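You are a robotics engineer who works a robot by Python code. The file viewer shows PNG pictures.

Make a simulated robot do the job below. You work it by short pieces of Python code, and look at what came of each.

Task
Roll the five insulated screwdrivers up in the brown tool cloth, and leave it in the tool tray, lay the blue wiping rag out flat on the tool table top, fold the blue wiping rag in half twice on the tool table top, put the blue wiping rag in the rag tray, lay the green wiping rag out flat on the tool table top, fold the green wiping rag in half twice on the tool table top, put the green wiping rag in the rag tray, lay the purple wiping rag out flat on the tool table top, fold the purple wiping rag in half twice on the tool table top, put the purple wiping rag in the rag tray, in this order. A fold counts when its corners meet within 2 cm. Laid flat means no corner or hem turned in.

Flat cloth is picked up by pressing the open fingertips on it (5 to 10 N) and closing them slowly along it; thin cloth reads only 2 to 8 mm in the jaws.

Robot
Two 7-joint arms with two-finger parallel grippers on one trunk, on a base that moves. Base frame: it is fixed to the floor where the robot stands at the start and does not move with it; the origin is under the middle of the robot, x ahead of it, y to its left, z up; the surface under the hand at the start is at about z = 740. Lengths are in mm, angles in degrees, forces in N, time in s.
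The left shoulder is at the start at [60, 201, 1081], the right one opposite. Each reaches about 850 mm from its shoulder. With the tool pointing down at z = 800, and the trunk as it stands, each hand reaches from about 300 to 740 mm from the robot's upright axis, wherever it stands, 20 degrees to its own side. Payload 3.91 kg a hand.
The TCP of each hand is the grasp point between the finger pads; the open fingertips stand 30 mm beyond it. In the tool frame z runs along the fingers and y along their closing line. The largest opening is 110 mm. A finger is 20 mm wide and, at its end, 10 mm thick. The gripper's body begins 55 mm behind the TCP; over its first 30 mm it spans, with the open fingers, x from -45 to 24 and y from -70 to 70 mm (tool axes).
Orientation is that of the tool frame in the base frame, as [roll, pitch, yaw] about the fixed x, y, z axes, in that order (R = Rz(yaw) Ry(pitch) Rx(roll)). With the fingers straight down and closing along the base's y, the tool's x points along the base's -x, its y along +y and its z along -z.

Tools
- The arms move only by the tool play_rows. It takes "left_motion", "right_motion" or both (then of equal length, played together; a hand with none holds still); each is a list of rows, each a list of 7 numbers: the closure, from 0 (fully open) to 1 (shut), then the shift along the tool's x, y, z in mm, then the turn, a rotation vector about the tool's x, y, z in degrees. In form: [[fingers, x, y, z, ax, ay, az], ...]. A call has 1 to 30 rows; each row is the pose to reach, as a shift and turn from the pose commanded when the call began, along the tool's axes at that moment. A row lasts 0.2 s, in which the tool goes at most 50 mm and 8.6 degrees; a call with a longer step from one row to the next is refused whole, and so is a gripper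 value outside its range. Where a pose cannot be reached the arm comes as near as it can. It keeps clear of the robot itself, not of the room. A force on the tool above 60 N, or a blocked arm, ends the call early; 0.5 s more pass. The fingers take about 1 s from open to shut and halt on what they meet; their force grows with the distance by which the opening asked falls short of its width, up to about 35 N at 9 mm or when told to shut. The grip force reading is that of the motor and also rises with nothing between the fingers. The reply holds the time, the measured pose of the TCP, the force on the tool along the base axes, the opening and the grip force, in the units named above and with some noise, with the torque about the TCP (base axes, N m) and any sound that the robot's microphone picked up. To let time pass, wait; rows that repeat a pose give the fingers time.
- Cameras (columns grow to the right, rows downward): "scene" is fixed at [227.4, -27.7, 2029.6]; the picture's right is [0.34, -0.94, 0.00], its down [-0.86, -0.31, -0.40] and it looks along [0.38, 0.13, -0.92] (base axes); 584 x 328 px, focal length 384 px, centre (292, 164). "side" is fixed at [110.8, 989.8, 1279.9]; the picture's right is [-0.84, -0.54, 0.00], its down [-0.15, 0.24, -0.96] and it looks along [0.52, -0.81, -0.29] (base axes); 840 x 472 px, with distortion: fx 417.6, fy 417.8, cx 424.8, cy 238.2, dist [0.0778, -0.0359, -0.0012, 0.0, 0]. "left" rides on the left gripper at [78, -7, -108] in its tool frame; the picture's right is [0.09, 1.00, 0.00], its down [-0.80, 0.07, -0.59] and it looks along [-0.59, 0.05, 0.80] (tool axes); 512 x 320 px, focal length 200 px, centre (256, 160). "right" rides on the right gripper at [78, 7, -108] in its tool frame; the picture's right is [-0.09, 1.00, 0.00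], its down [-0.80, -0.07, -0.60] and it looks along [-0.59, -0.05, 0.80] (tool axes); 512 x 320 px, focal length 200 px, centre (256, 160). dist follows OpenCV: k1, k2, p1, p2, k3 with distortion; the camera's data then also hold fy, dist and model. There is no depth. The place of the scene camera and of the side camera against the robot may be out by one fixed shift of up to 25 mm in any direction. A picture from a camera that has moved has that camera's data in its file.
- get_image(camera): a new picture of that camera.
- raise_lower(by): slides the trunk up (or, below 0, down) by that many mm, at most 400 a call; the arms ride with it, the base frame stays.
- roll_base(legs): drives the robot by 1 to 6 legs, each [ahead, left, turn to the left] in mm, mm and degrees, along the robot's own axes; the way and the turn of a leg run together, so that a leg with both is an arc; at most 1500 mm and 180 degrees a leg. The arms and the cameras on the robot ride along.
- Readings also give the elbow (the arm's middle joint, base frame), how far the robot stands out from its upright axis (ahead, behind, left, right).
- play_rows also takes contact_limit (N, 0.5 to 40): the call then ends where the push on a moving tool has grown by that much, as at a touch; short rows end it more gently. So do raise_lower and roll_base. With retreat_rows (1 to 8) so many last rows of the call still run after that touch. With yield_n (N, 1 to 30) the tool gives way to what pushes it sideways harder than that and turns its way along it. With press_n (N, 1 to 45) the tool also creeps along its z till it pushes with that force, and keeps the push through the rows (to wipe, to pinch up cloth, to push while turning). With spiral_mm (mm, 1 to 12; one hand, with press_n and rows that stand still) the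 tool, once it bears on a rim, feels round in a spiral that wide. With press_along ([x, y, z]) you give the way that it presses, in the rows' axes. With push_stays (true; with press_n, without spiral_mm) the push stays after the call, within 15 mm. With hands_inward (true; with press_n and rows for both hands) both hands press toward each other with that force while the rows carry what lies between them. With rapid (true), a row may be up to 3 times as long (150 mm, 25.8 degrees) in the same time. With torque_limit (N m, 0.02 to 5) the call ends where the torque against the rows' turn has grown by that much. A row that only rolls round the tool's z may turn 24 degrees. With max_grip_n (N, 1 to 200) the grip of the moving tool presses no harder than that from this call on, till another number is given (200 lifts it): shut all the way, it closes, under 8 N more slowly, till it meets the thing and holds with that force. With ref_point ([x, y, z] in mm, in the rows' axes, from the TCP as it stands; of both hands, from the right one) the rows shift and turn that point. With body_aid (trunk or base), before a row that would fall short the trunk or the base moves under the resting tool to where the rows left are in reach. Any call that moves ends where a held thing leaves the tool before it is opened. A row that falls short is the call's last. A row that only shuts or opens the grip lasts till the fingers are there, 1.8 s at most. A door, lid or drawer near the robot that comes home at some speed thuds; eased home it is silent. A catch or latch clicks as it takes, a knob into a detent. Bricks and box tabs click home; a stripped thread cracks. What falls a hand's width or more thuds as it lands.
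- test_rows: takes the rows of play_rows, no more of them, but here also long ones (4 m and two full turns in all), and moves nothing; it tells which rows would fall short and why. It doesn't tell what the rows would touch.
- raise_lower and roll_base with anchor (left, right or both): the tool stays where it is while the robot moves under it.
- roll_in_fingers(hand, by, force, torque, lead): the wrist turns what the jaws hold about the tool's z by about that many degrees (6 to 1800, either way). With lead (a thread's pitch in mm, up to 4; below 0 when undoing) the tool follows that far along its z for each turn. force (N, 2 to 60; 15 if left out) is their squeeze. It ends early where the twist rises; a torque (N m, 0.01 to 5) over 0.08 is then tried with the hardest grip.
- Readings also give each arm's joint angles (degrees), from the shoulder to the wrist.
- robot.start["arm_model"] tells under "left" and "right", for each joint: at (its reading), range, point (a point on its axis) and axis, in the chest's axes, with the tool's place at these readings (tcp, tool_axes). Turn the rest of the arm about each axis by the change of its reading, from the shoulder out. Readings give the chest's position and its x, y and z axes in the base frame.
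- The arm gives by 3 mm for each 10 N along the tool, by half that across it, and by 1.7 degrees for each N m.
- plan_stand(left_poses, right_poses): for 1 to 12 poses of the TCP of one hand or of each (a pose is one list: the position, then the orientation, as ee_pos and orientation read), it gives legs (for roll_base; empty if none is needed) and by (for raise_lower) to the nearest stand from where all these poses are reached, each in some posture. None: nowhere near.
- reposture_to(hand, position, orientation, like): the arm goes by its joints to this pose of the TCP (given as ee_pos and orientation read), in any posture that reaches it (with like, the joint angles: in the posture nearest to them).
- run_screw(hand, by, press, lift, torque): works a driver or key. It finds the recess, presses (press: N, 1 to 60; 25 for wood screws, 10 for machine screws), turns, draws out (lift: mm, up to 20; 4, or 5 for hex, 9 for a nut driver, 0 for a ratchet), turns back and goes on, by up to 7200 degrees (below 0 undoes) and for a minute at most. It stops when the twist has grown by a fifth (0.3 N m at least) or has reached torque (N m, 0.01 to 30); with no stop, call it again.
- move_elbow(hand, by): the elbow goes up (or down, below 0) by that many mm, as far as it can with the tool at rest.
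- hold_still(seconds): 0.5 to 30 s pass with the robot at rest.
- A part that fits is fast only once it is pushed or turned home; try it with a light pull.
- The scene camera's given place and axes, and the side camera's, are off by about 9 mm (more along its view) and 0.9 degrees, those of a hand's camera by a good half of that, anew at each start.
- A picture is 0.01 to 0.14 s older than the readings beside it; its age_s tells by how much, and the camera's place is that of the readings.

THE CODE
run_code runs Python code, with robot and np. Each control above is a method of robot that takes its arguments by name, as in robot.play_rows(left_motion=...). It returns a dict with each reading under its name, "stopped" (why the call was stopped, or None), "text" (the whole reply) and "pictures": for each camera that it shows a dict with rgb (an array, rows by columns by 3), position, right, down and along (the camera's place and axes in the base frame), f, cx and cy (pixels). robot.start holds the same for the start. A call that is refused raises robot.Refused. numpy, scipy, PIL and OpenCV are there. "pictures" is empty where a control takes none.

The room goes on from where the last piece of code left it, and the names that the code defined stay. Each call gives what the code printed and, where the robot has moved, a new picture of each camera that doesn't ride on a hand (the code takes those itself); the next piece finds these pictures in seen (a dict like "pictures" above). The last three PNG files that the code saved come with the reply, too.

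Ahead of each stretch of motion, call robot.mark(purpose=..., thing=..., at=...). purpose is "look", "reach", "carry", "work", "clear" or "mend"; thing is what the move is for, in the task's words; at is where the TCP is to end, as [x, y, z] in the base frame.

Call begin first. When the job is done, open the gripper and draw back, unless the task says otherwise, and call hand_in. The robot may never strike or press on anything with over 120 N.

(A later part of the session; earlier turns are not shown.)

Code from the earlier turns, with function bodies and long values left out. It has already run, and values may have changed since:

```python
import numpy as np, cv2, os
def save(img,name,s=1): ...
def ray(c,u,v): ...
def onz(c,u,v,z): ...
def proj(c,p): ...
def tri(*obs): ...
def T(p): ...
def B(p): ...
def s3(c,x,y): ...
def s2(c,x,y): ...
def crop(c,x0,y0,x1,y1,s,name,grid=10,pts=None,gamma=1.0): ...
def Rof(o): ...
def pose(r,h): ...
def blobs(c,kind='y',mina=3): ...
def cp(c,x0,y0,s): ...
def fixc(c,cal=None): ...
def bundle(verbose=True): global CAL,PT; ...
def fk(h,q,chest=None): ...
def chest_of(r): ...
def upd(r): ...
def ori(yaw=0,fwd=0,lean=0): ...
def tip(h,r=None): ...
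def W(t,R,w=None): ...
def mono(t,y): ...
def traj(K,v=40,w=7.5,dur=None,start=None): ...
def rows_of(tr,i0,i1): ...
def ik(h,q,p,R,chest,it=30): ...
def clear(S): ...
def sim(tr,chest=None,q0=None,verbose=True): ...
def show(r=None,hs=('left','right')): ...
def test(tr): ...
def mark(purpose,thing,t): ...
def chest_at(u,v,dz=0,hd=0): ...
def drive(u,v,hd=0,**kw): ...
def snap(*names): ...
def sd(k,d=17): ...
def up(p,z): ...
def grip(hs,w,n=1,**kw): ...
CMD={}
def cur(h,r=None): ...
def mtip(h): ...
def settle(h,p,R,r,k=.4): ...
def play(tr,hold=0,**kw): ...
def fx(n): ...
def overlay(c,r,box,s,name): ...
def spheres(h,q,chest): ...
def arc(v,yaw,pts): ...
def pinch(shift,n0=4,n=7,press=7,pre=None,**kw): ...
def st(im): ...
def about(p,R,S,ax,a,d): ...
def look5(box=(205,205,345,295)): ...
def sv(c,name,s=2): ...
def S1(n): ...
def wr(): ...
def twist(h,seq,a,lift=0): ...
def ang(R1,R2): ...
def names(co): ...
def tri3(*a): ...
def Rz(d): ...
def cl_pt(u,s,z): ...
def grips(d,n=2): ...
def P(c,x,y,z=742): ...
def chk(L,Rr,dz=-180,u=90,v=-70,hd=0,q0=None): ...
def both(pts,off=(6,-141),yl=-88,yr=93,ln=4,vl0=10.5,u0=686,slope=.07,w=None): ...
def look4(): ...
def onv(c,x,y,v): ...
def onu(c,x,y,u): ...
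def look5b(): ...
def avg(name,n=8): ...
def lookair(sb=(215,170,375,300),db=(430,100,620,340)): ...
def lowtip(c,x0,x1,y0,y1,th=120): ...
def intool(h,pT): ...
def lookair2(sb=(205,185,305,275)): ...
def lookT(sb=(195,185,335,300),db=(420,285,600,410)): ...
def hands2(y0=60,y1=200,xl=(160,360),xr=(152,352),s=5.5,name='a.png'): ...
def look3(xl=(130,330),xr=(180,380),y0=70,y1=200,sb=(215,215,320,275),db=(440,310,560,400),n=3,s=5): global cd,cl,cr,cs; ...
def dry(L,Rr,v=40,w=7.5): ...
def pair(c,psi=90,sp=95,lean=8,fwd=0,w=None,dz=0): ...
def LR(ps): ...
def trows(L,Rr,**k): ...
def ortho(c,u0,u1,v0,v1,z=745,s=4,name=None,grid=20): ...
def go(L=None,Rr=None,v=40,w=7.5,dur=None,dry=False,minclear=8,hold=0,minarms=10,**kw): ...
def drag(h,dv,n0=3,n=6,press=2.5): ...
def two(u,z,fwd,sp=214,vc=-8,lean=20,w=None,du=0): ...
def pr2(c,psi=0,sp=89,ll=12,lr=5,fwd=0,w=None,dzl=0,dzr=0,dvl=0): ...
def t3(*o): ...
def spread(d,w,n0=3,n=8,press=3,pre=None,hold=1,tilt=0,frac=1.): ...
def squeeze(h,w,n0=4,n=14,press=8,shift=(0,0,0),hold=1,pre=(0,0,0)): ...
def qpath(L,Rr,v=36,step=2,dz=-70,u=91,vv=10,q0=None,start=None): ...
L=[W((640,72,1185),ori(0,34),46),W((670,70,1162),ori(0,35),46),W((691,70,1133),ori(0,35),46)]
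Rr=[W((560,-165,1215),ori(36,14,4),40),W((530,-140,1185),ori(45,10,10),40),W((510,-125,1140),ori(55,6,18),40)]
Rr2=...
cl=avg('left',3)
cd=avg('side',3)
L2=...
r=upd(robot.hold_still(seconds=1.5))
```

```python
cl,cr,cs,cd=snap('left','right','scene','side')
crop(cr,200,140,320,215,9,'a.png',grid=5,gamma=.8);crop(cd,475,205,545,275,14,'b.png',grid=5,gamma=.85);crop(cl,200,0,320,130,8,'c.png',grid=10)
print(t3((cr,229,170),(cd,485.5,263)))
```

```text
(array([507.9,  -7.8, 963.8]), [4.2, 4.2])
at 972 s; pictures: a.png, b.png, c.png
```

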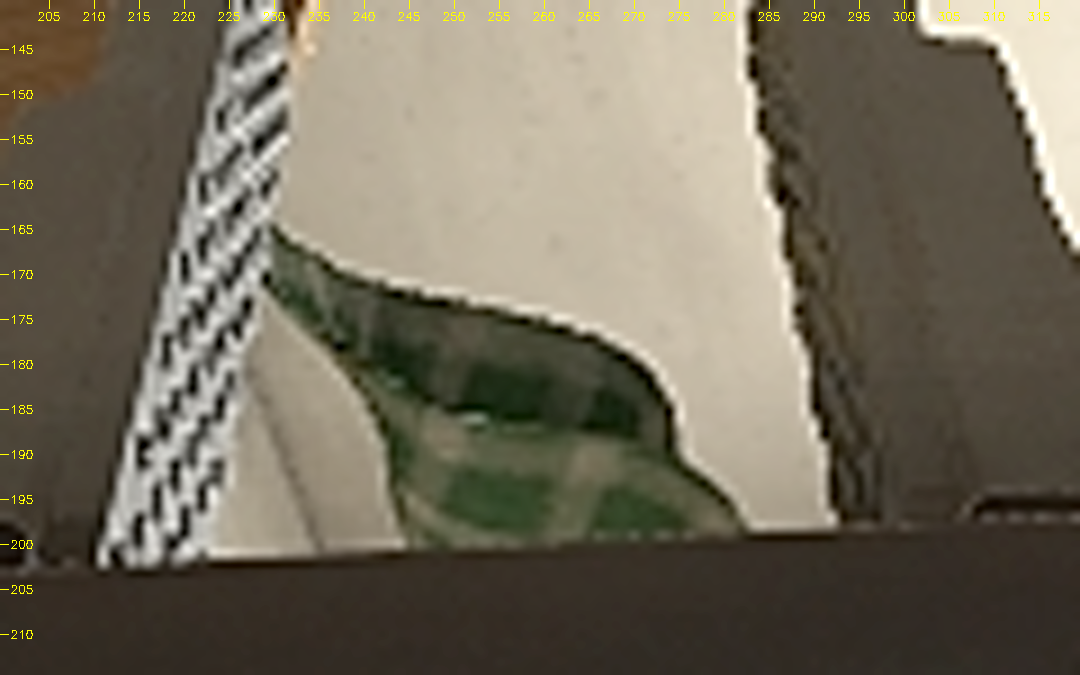

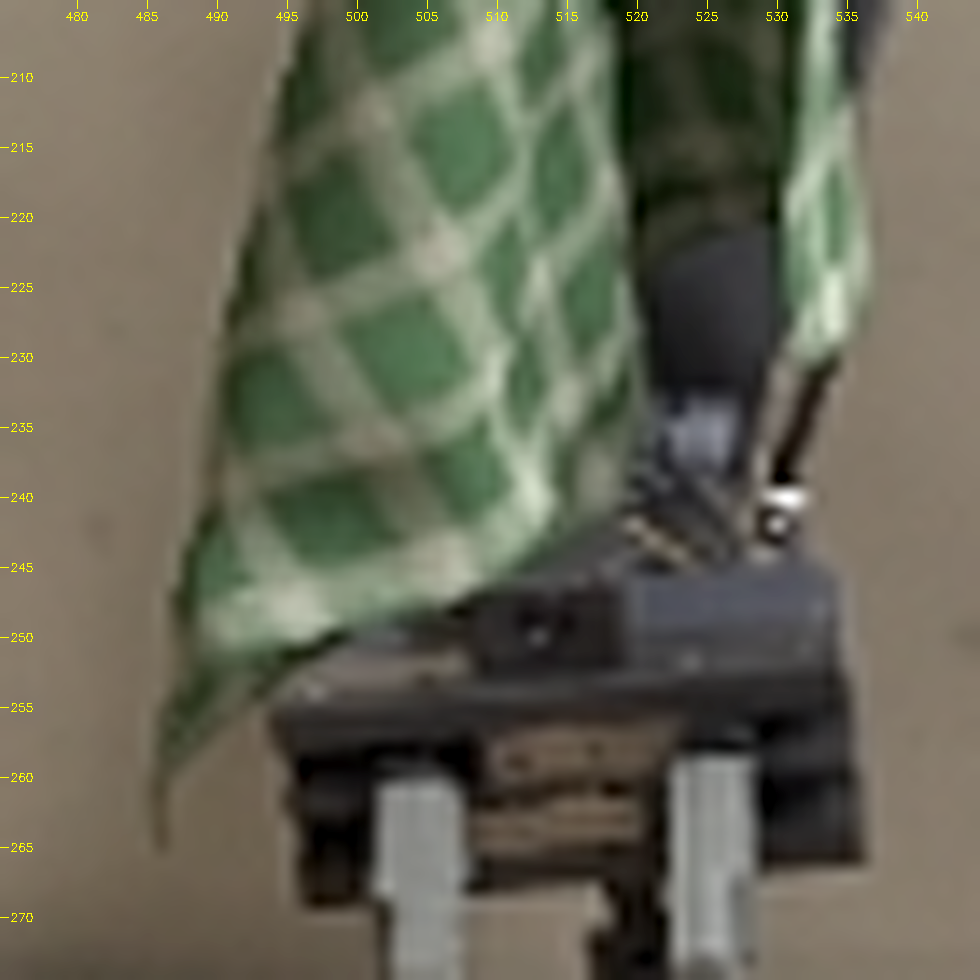

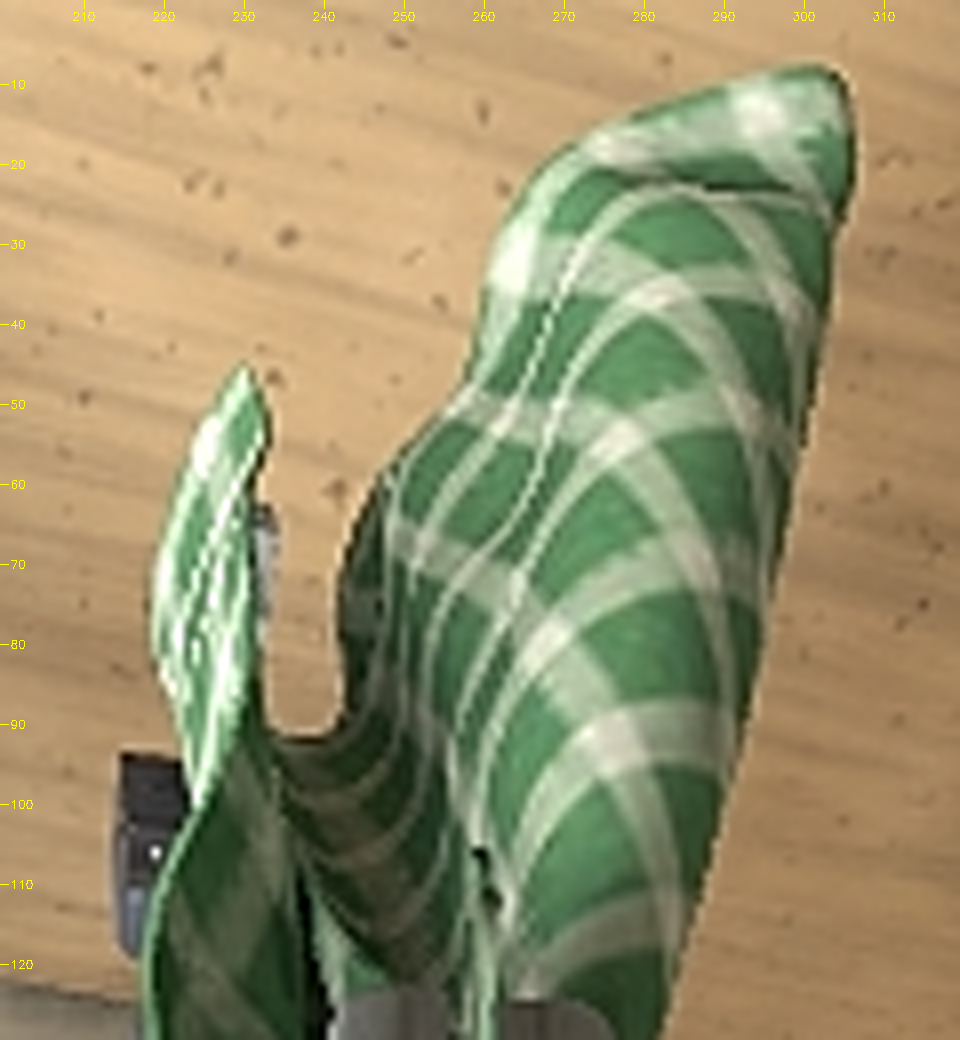

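```python
print(t3((cr,226,161),(cd,486,265.5)),t3((cr,240,181),(cd,492,256)))
for ln in(80,95,105,115):
    print(ln);chk(None,[W((480,-60,950),ori(90,-10,ln)),W((480,10,975),ori(90,-10,ln)),W((480,10,1020),ori(90,-10,ln)),W((480,40,1020),ori(90,0,ln))],dz=-70,u=91,v=10)
print(ori(90,-10,80).round(2),ori(90,-10,105).round(2))
```

```text
(array([507.7,  -3.6, 954.9]), [0.2, 0.2]) (array([493.9, -26.7, 975.5]), [4.5, 4.5])
80
 r [480. -60. 950.] e0 (112, 'fore-shelf') [  -6   38  -29  115   68   87 -145]
 r [480.  10. 975.] e0 (97, 'body-shelf') [ -16   35  -25  117   76   79 -141]
 r [ 480.   10. 1020.] e0 (64, 'body-shelf') [ -19   28  -26  117   75   79 -132]
 r [ 480.   40. 1020.] e0 (62, 'body-shelf') [ -22   28  -23  118   80   73 -143]
95
 r [480. -60. 950.] e0 (94, 'cam-table') [   3   46  -23  115   74   97 -154]
 r [480.  10. 975.] e0 (119, 'cam-table') [  -6   43  -18  119   83   89 -152]
 r [ 480.   10. 1020.] e0 (87, 'body-shelf') [  -9   36  -18  120   84   88 -145]
 r [ 480.   40. 1020.] e0 (80, 'body-shelf') [ -12   37  -16  119   87   85 -155]
105
 r [480. -60. 950.] e0 (73, 'cam-table') [   7   52  -18  114   76  102 -159]
 r [480.  10. 975.] e0 (98, 'cam-table') [  -1   50  -13  118   86   96 -159]
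 r [ 480.   10. 1020.] e0 (104, 'body-shelf') [  -3   42  -13  120   88   94 -152]
 r [ 480.   40. 1020.] e0 (95, 'body-shelf') [  -6   44  -11  118   90   92 -162]
115
 r [480. -60. 950.] e0 (54, 'cam-table') [  11   58  -14  113   78  108 -163]
 r [480.  10. 975.] e0 (80, 'cam-table') [   3   57   -8  117   88  102 -164]
 r [ 480.   10. 1020.] e0 (121, 'body-shelf') [   1   48   -7  120   90  100 -159]
 r [ 480.   40. 1020.] e0 (110, 'body-shelf') [  -2   51   -5  117   91   99 -167]
[[-0.17 -0.98 -0.03]
 [-0.17  0.    0.98]
 [-0.97  0.17 -0.17]] [[-0.17 -0.98  0.04]
 [ 0.26 -0.    0.97]
 [-0.95  0.17  0.25]]
at 972 s; pictures: none, as the robot has not moved
```

```python
Rg=ori(90,-5,105);print(Rg.round(2))
Cn=np.array([506,-3.6,955.]);tg=Cn+24*Rg[:,2]-11*Rg[:,0]
Rr=[W((480,-85,925),ori(90,-8,94),38),W(tg-48*Rg[:,2],Rg,36)]
dry(None,Rr,v=26)
mark('reach','green wiping rag',tg-30*Rg[:,2])
r=go(None,Rr,v=26);show(r)
cl,cr,cs,cd=snap('left','right','scene','side')
crop(cr,190,90,330,210,8,'a.png',grid=5,gamma=.8);crop(cd,465,215,545,290,13,'b.png',grid=5,gamma=.85)
```

```text
[[-0.08 -1.    0.02]
 [ 0.26 -0.    0.97]
 [-0.96  0.09  0.26]]
 sim right rows 6 clear (70, 'cam-table', 2) ikerr 0.3 q [   4.   52.  -15.  110.   81.  100. -159.] elbow [ 419. -279. 1199.]
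 arms (234, 'body/upper', 6)
left tip [ 444.49   11.95 1213.45] w 2.7 g 35.3 F [-1.2   0.21 -0.8 ] q [ -5.  18.  55.  72. -19.  96. -26.] elb [ 253.  315. 1312.]
right tip [506.8  -29.53 958.22] w 36.5 g 0.1 F [ 0.19 -0.07  0.4 ] q [   7.   52.  -11.  110.   79.   98. -159.] elb [ 414. -293. 1198.]
t 974.0 stopped None chest [  91.58   10.09 1011.7 ]
at 974 s; pictures: scene, side, a.png, b.png
```

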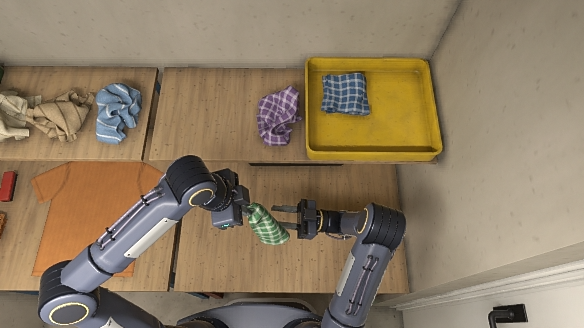

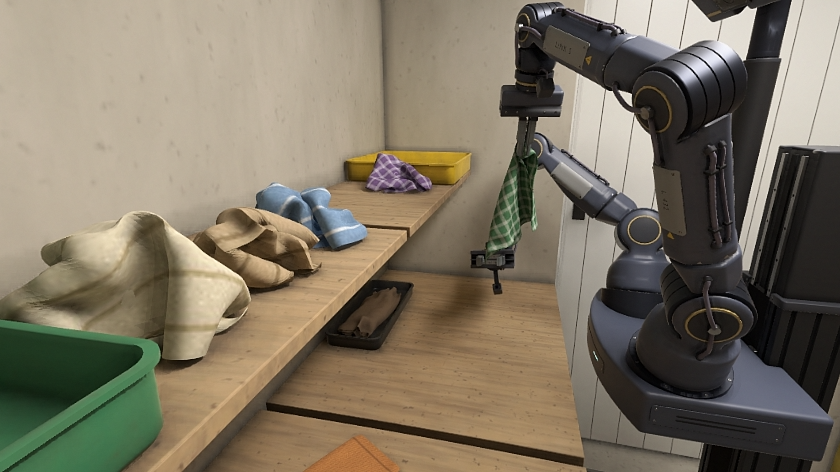

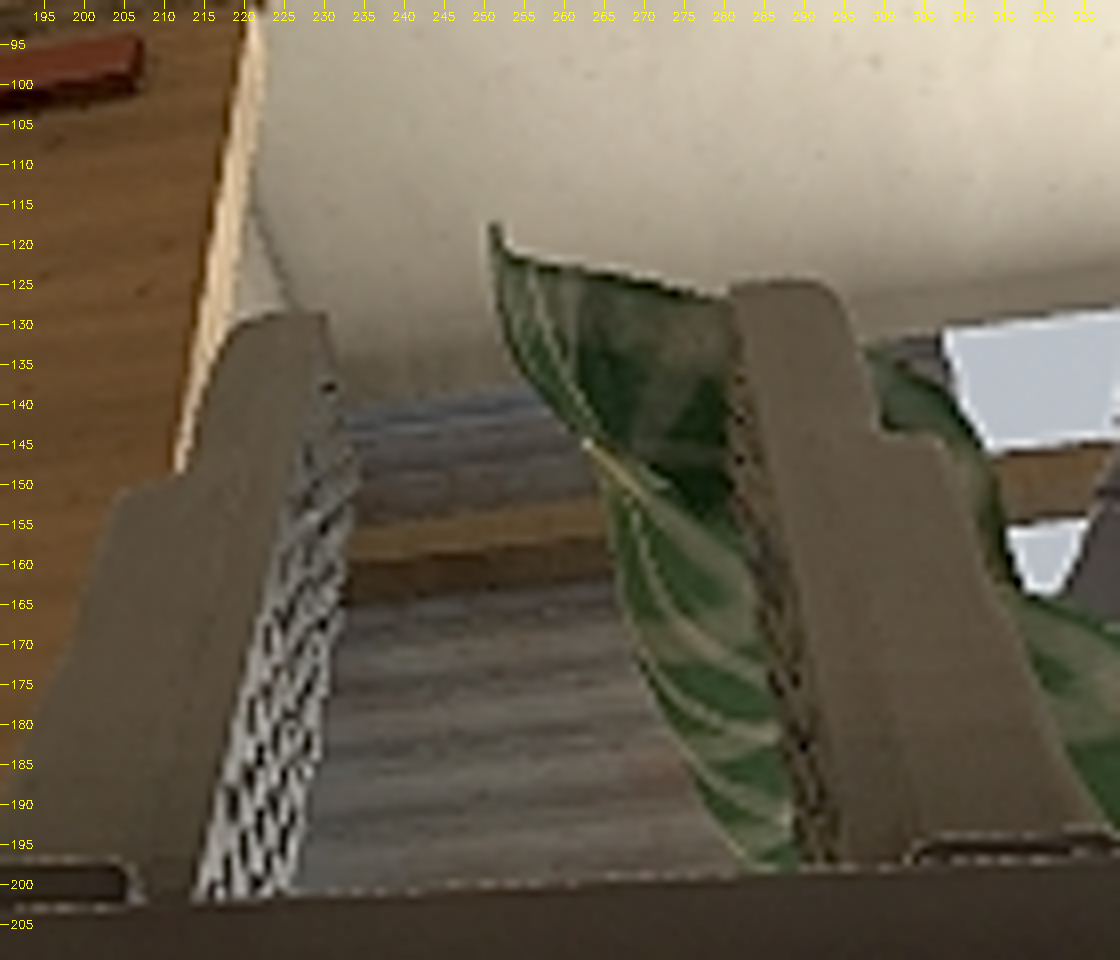

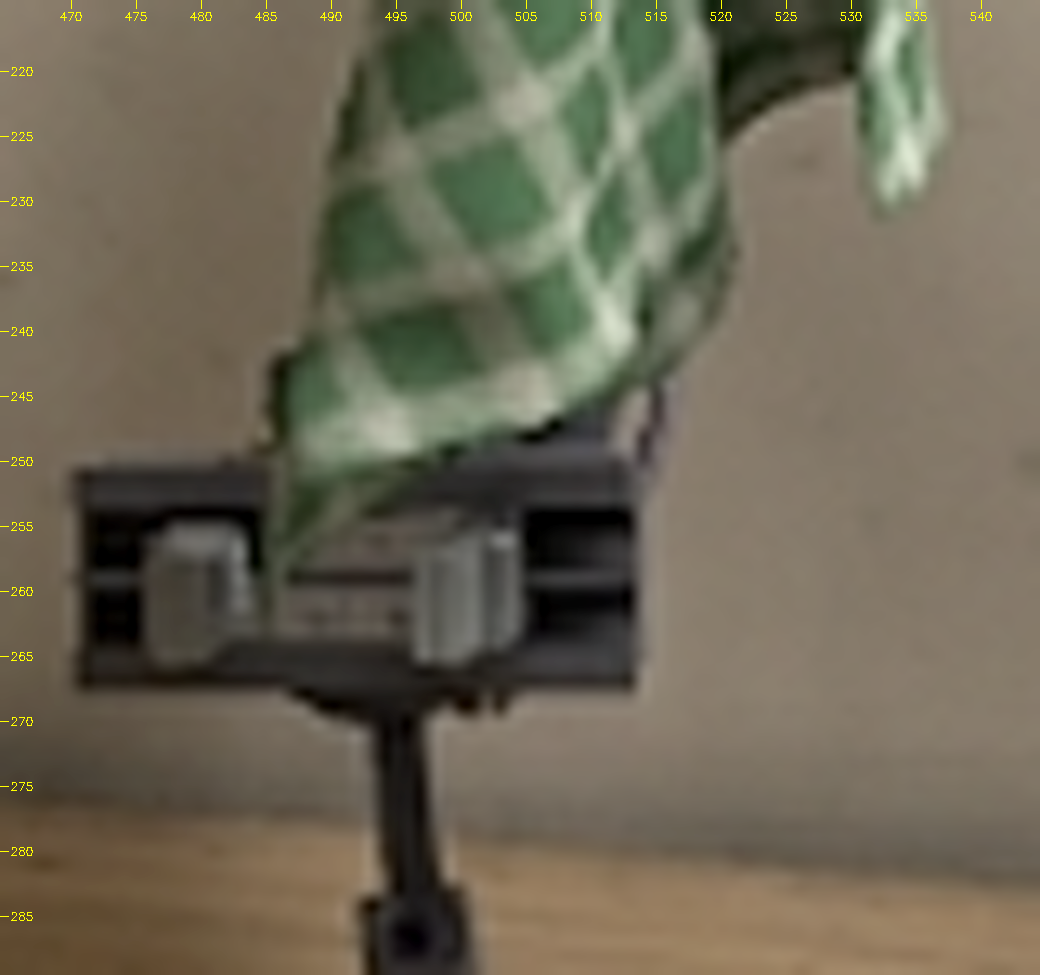

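```python
c1=t3((cr,251,117.5),(cd,485,265));print(c1, tg)
tp=tip('right');print('rel',Rg.T@(c1[0]-tp))
print(t3((cr,272,150),(cd,497,251.5)))
```

```text
(array([509.7,  -4.3, 956.1]), [0.4, 0.4]) [507.47  16.74 971.77]
rel [ 9.   -3.38 23.77]
(array([490.5, -19. , 985.3]), [5.2, 5.2])
at 974 s; pictures: none, as the robot has not moved
```

```python
tg=c1[0]+23*Rg[:,2]-11*Rg[:,0]+[-2,0,0]
r=go(None,[W(tg,Rg,34)],v=16)
r=grips({'right':0.7},n=3);show(r)
cl,cr,cs,cd=snap('left','right','scene','side')
crop(cr,190,80,330,200,8,'a.png',grid=5,gamma=.8);crop(cd,465,215,545,290,13,'b.png',grid=5,gamma=.85)
```

```text
left tip [ 444.54   12.05 1213.45] w 2.7 g 34.3 F [-0.68  0.77 -0.1 ] q [ -4.  18.  55.  73. -19.  96. -26.] elb [ 256.  314. 1316.]
right tip [509.28  15.61 974.34] w 1.8 g 35.4 F [1.03 0.8  0.  ] q [   2.   51.   -9.  112.   86.   93. -159.] elb [ 416. -273. 1208.]
t 976.5 stopped None chest [  91.56   10.63 1012.4 ]
at 977 s; pictures: scene, side, a.png, b.png
```

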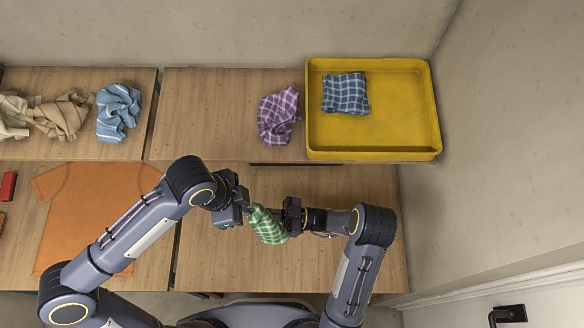

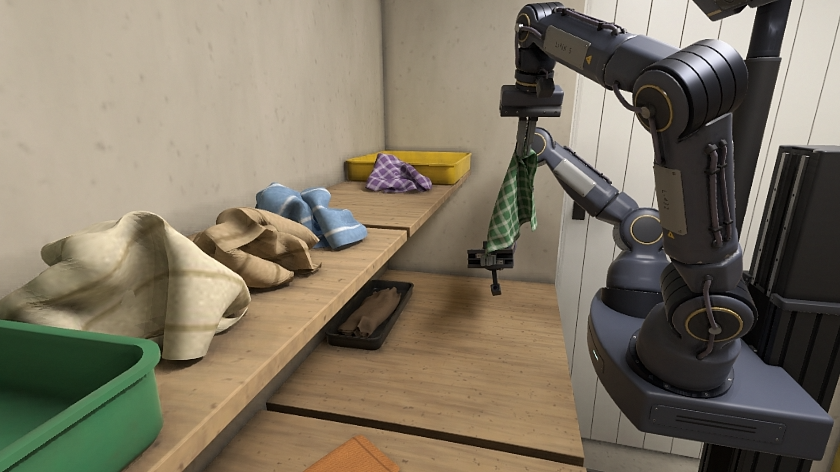

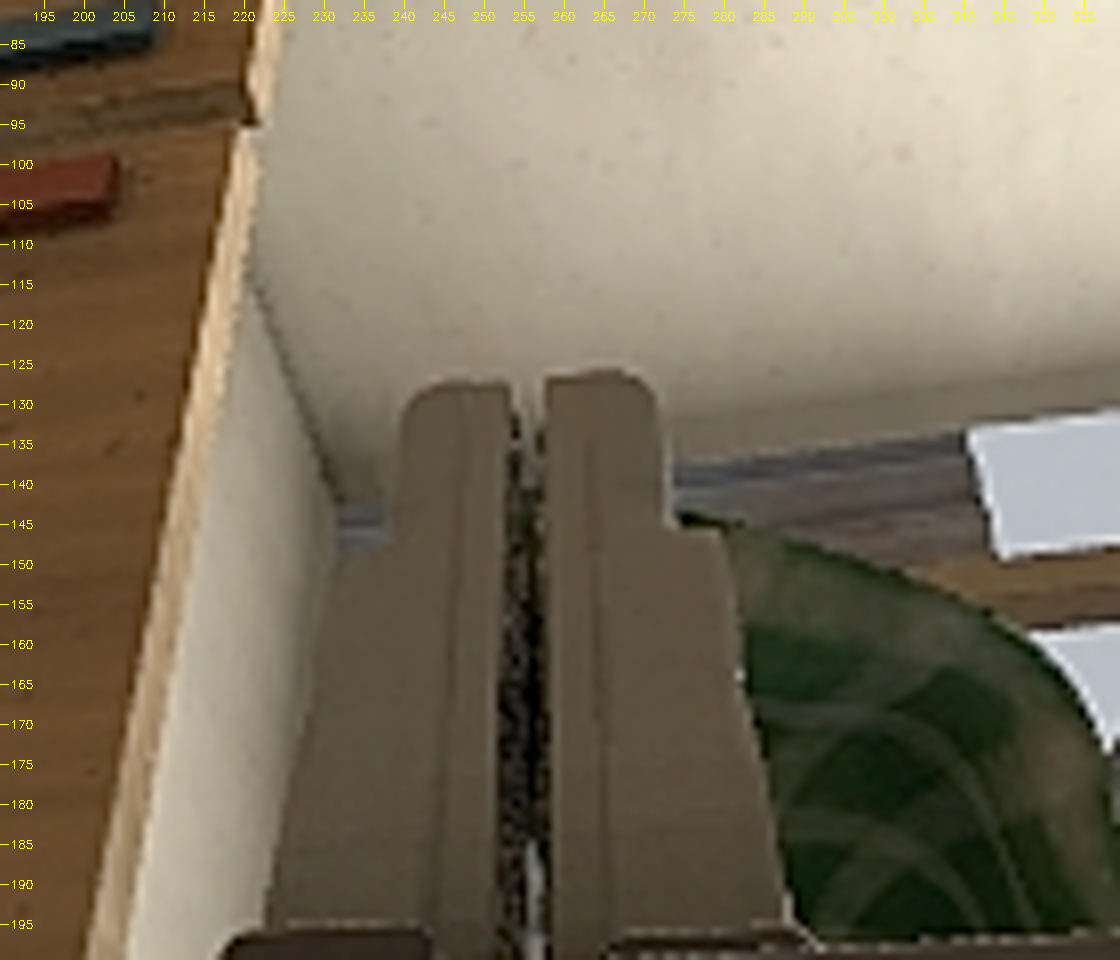

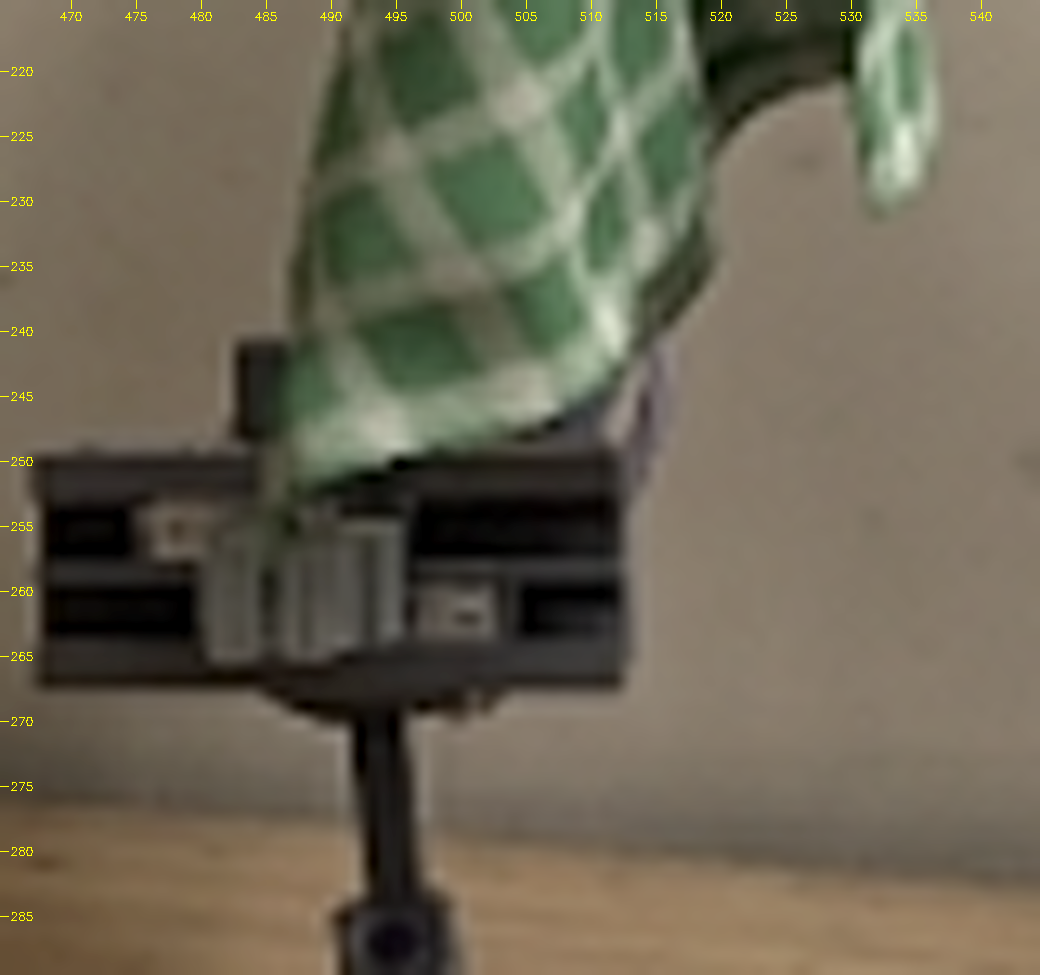

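```python
L=[W((445,85,1175),ori(-88,0,-30),1.2),W((445,125,1095),ori(-90,0,-48),1.2),W((445,125,1030),ori(-90,0,-64),1.2),W((445,150,985),ori(-90,0,-78),40),W((445,165,965),ori(-90,0,-82),40)]
Rr=[W((492,-40,1020),ori(90,-4,80)),W((468,-65,1095),ori(88,0,52)),W((452,-50,1150),ori(80,2,28)),W((447,-25,1172),ori(60,4,15)),W((445,-15,1175),ori(40,5,10))]
qpath(L,Rr,v=30,step=3);dry(L,Rr,v=30)
```

```text
l 0 [ 445.   11. 1215.] e0 [ -4  18  55  72 -19  96 -26] (209, 'body-shelf')
l 3 [ 445.   66. 1189.] e0 [ 19   7  56  83  -2  88 -49] (179, 'body-shelf')
l 6 [ 445.  112. 1137.] e0 [ 37  -2  47  97  21  81 -82] (129, 'body-shelf')
l 9 [ 445.  125. 1074.] e0 [  43    1   39  110   34   75 -105] (87, 'body-shelf')
l 12 [ 445.  127. 1020.] e0 [  48   13   35  117   41   70 -123] (85, 'body-shelf')
l 15 [445. 152. 982.] e0 [  54   26   32  117   41   73 -136] (111, 'body-shelf')
l 18 [445. 165. 965.] e0 [  56   31   30  115   40   75 -139] (126, 'body-shelf')
r 0 [509.  15. 973.] e0 [   2   52   -9  111   85   93 -159] (94, 'cam-table')
r 3 [ 498.  -27. 1004.] e0 [  -3   33  -17  114   74   85 -144] (72, 'body-shelf')
r 6 [ 480.  -55. 1057.] e0 [ -16   13  -23  111   53   75 -118] (44, 'body-ytray')
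r 9 [ 462.  -64. 1114.] e0 [-29   2 -19 101  26  73 -82] (67, 'body-ytray')
r 12 [ 451.  -45. 1156.] e0 [-40   4 -11  90   4  82 -49] (110, 'body-ytray')
r 15 [ 447.  -23. 1173.] e0 [-47   9  -8  82  -6  89 -20] (138, 'body-ytray')
r 18 [ 445.  -15. 1175.] e0 [-51  12  -9  80  -9  92   1] (149, 'body-ytray')
 sim left rows 18 clear (82, 'body-shelf', 10) ikerr 0.2 q [  56.   31.   31.  115.   40.   75. -139.] elbow [ 247.  448. 1233.]
 sim right rows 18 clear (43, 'body-shelf', 5) ikerr 0.1 q [-50.  11.  -8.  80.  -9.  92.   1.] elbow [ 195. -257. 1340.]
 arms (223, 'body/upper', 0)
at 977 s; pictures: none, as the robot has not moved
```

```python
Rr[3]=W((447,-25,1172),ori(70,4,15));Rr[4]=W((445,-15,1175),ori(55,5,10))
mark('work','green wiping rag',(442,-20,1205))
r=go(L,Rr,v=30);show(r)
r=upd(robot.hold_still(seconds=2))
cl,cr,cs,cd=lookair()
```

```text
left tip [444.91 166.1  966.92] w 39.6 g 0.2 F [ 0.57  0.12 -0.1 ] q [  56.   31.   31.  115.   40.   75. -139.] elb [ 243.  444. 1234.]
right tip [ 444.99  -14.38 1174.89] w 1.8 g 35.4 F [ 0.71  0.49 -0.5 ] q [-46.  11.  -3.  80. -10.  92. -13.] elb [ 195. -260. 1340.]
t 980.9 stopped None chest [  91.67   10.06 1011.6 ]
at 986 s; pictures: scene, side, a.png, b.png, c.png
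```

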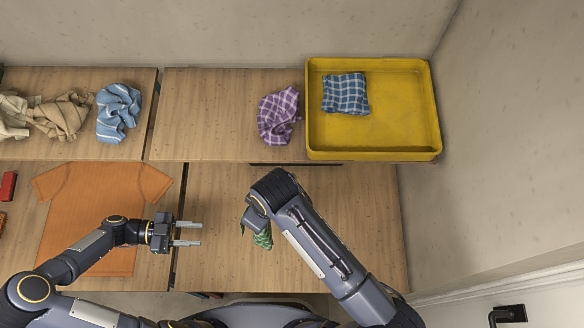

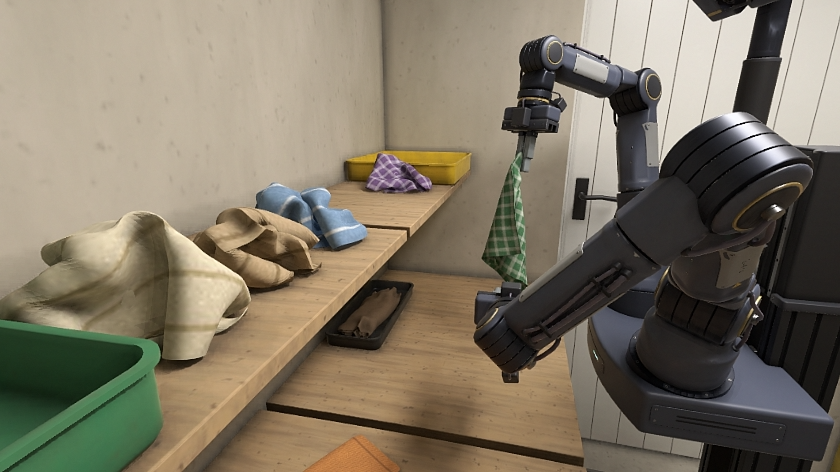

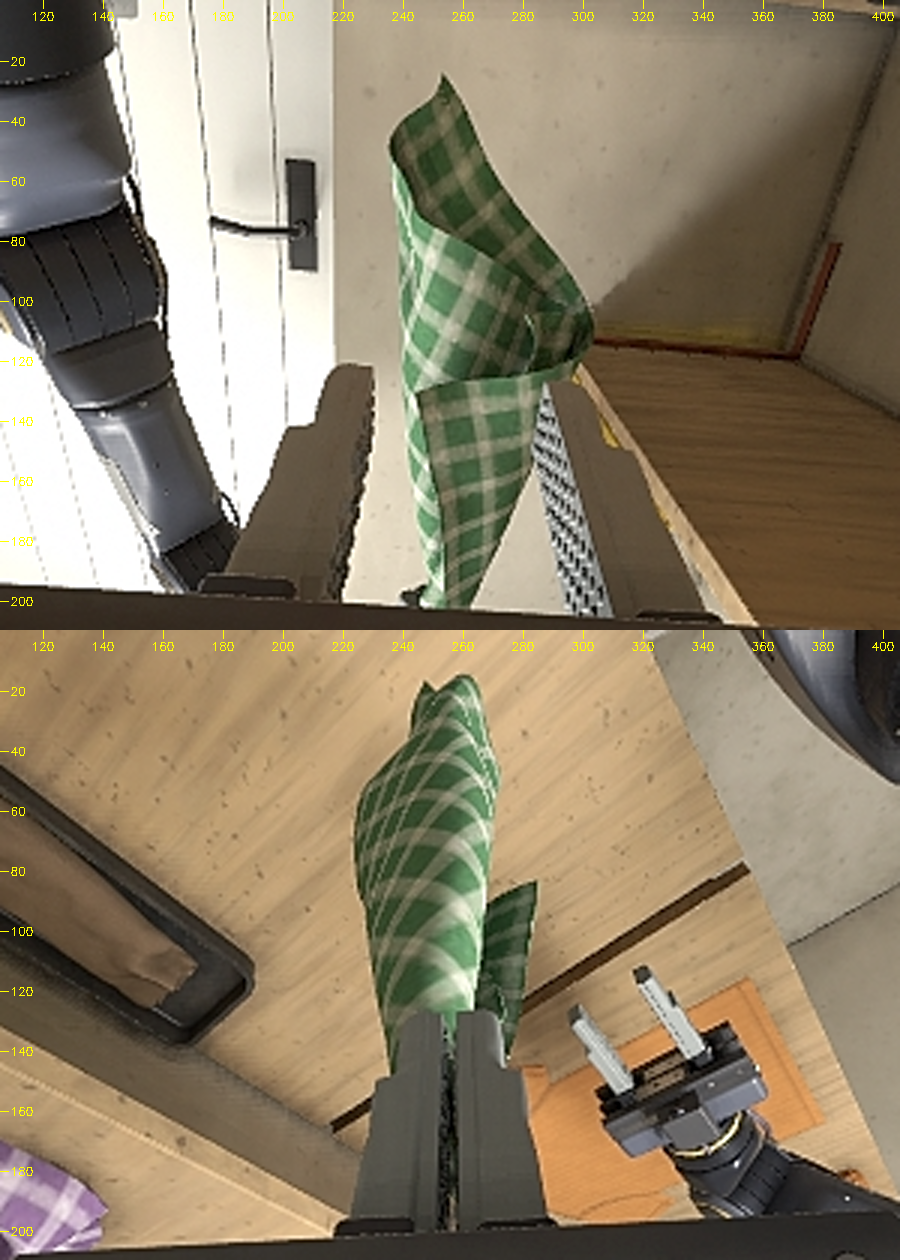

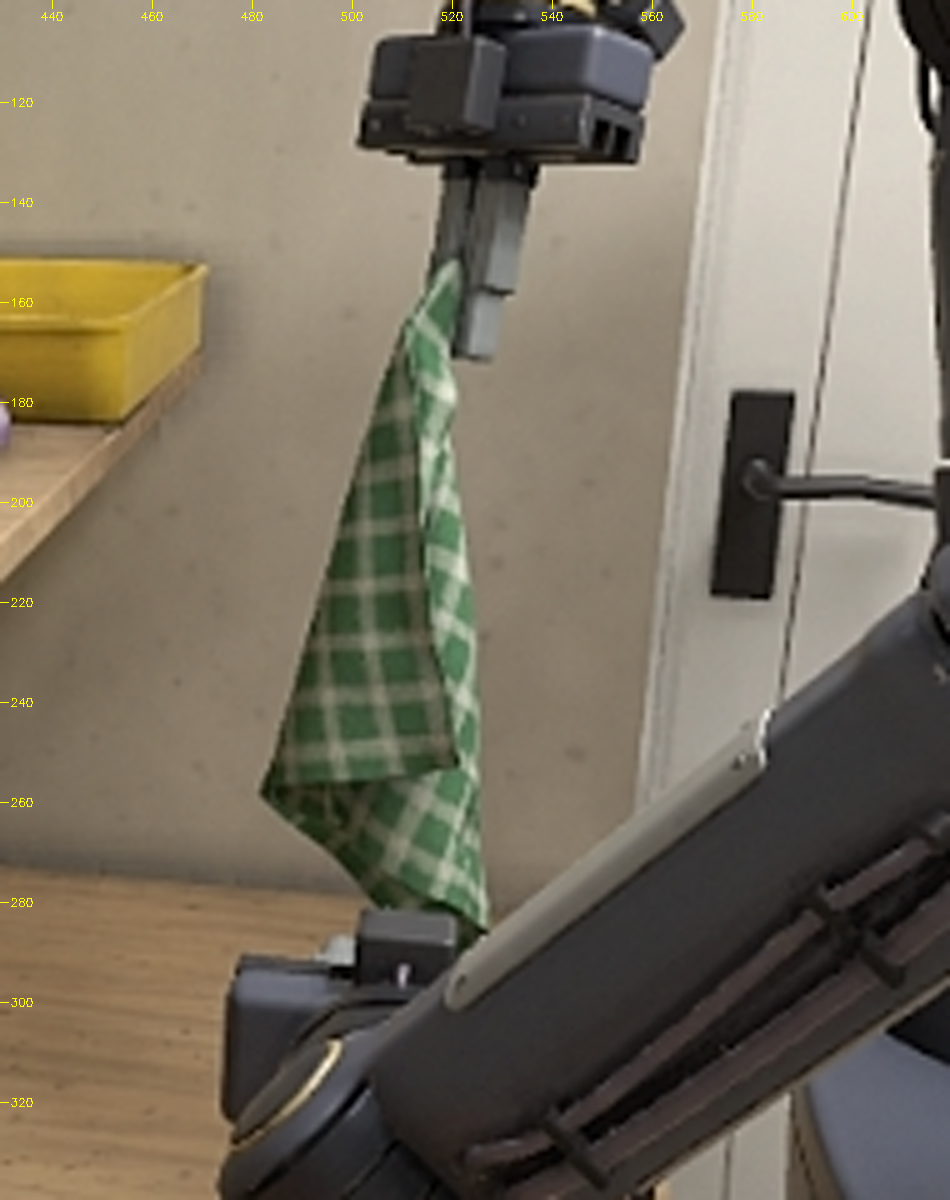

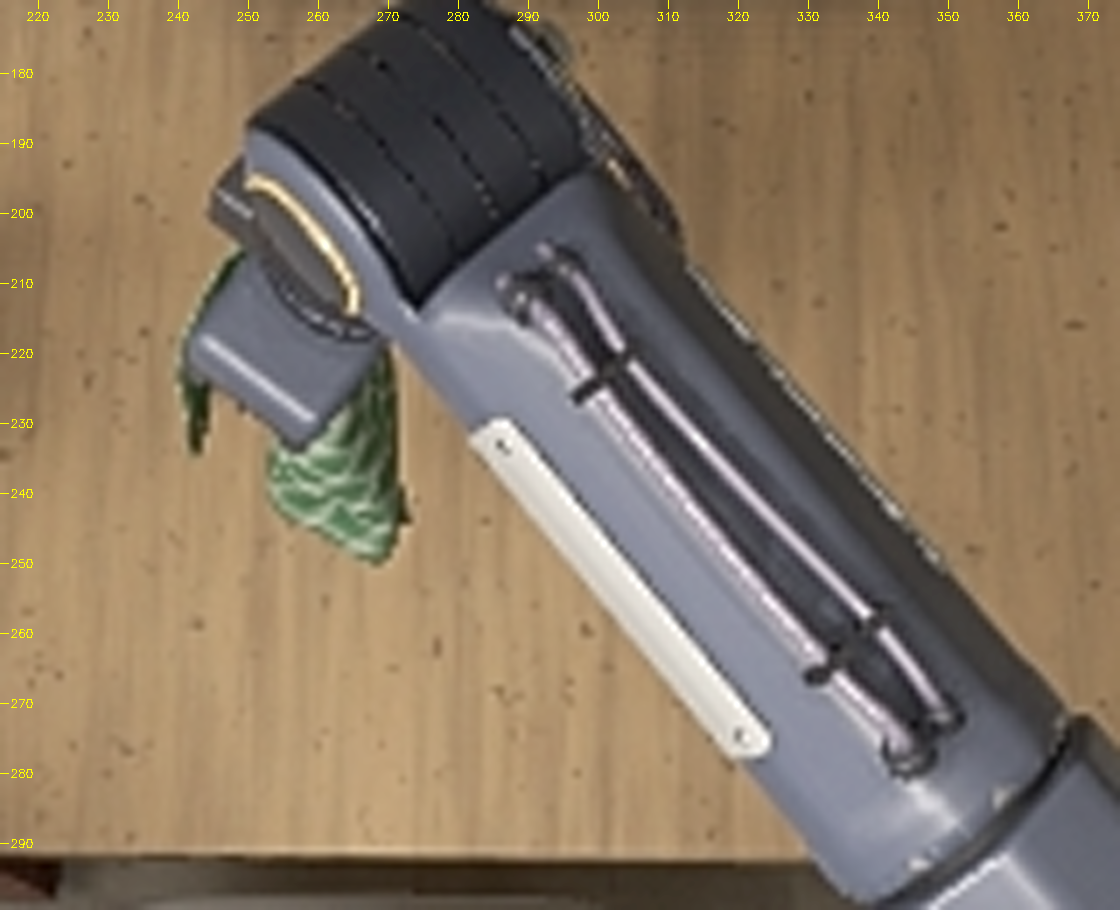

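```python
cl,cr,cs,cd=snap('left','right','scene','side')
crop(cl,220,80,320,170,9,'a.png',grid=5,gamma=.8);crop(cd,470,215,545,290,12,'b.png',grid=5,gamma=.85);crop(cr,240,70,310,150,11,'c.png',grid=5,gamma=.8)
print(t3((cl,244,129),(cd,521,253),(cr,284,84)))
print(t3((cl,297,123),(cd,491,256.5)),t3((cl,303,108),(cd,482,258)))
```

```text
(array([ 432.1,   45. , 1005.8]), [2.9, 1.7, 2.2])
(array([499.6,  42.3, 991.7]), [5.4, 5.4]) (array([517. ,  10.4, 977.2]), [0.6, 0.6])
at 986 s; pictures: a.png, b.png, c.png
```

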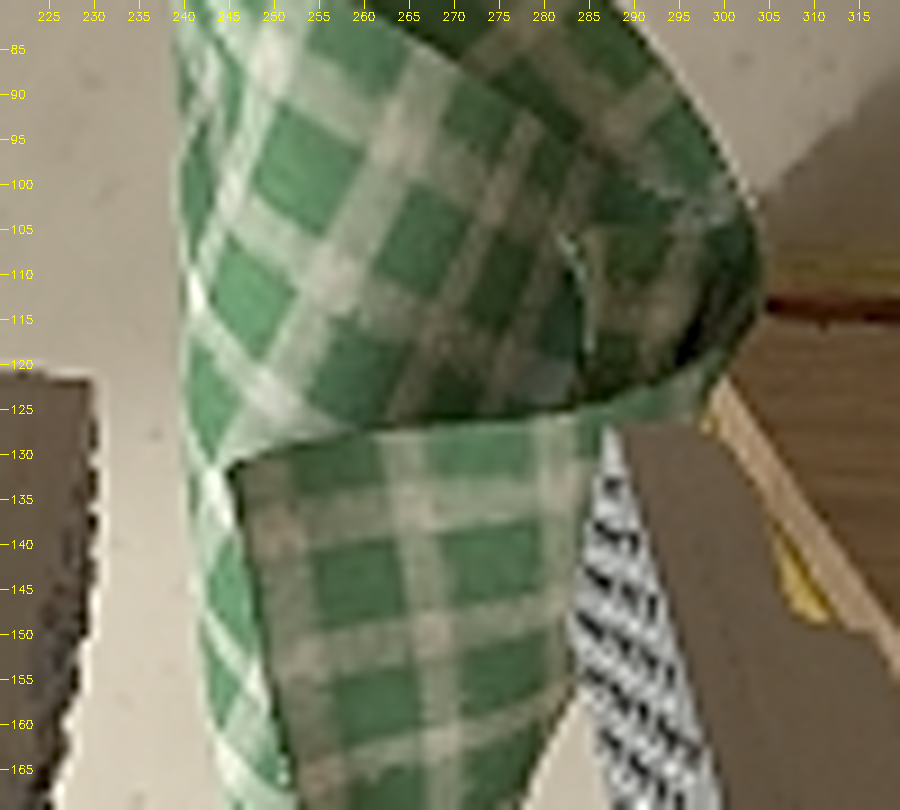

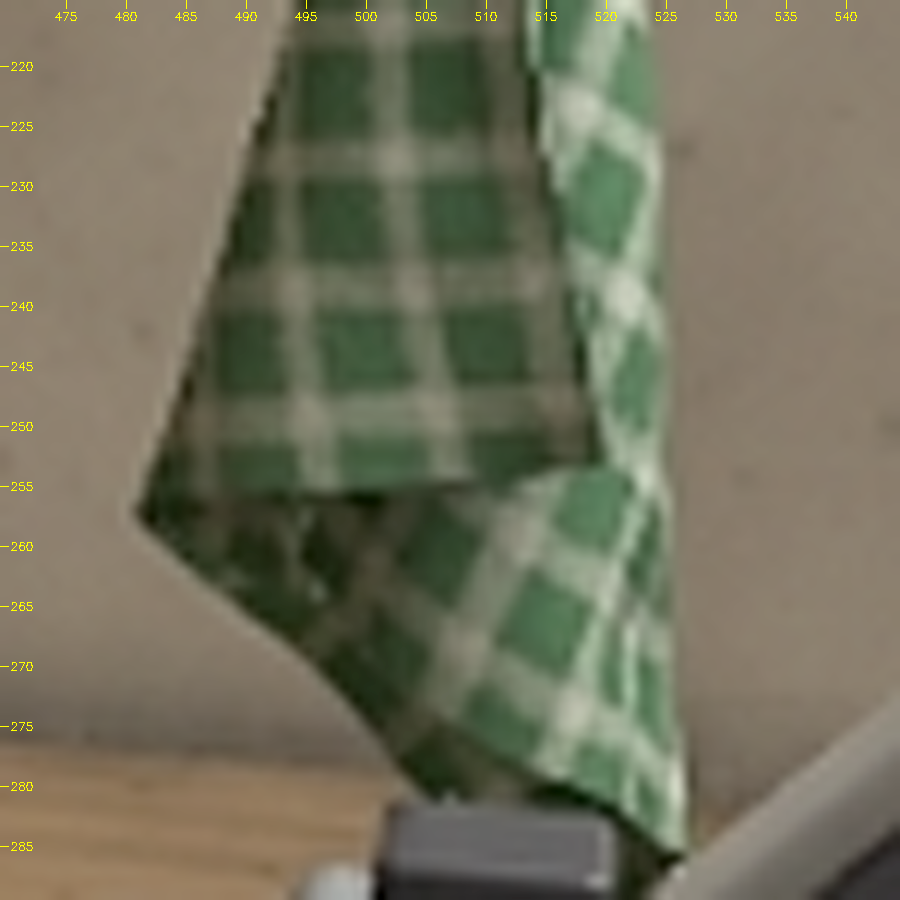

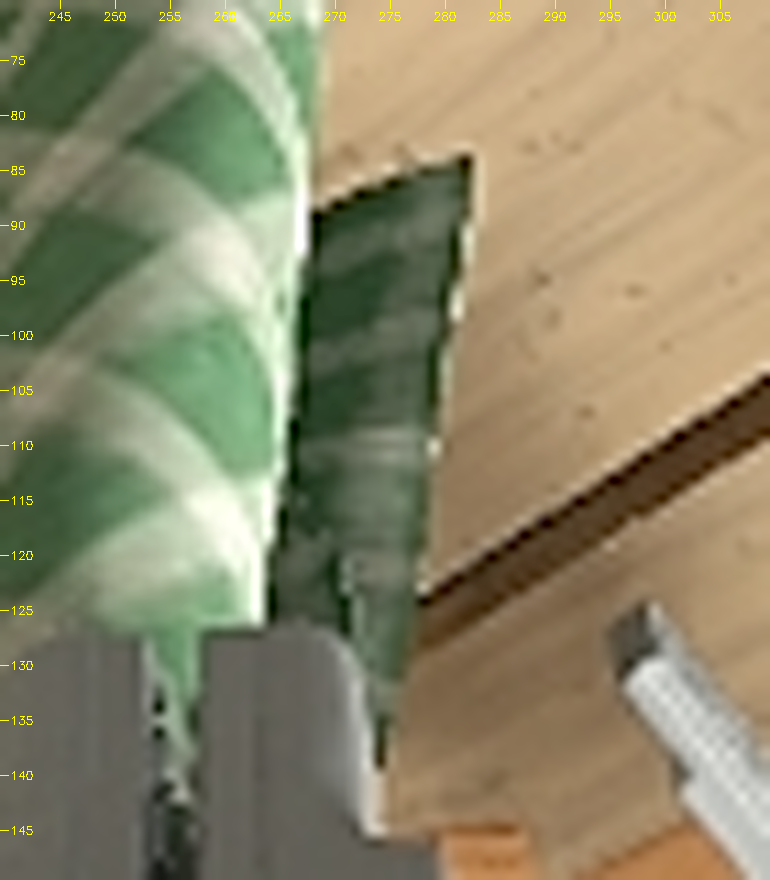

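```python
R0_=CMD['right'][1]
Rr=[W((432,-15,1175),Rz(-45)@R0_),W((425,-15,1175),Rz(-90)@R0_)]
Rgl=ori(-90,0,-81)
L=[W((465,125,1000),Rgl,40),W((484,62,1024),Rgl,36)]
dry(L,Rr,v=20,w=6)
mark('reach','green wiping rag',(484,5,1020))
r=go(L,Rr,v=20,w=6);show(r)
r=upd(robot.hold_still(seconds=1.5))
cl,cr,cs,cd=snap('left','right','scene','side')
crop(cl,200,60,320,200,8,'a.png',grid=5,gamma=.8);crop(cd,465,190,555,290,10,'b.png',grid=5,gamma=.85);crop(cr,190,10,330,150,7,'c.png',grid=10,gamma=.8)
```

```text
sim left rows 16 clear (57, 'body-shelf', 16) ikerr 0.2 q [  42.   29.   39.  115.   51.   61. -129.] elbow [ 270.  414. 1253.]
 sim right rows 16 clear (150, 'body-ytray', 0) ikerr 0.3 q [-61.  15.  -9.  80. -21.  99.  84.] elbow [ 193. -233. 1344.]
 arms (211, 'body/body', 16)
left tip [ 484.17   62.72 1023.56] w 36.7 g 0.0 F [ 0.08 -0.67  0.  ] q [  42.   29.   39.  115.   51.   62. -129.] elb [ 268.  414. 1251.]
right tip [ 423.29  -14.35 1175.28] w 1.8 g 35.4 F [0.33 0.63 1.2 ] q [-63.  15. -12.  80. -21.  99.  84.] elb [ 193. -232. 1345.]
t 989.6 stopped None chest [  91.77   10.03 1011.2 ]
at 991 s; pictures: scene, side, a.png, b.png, c.png
```

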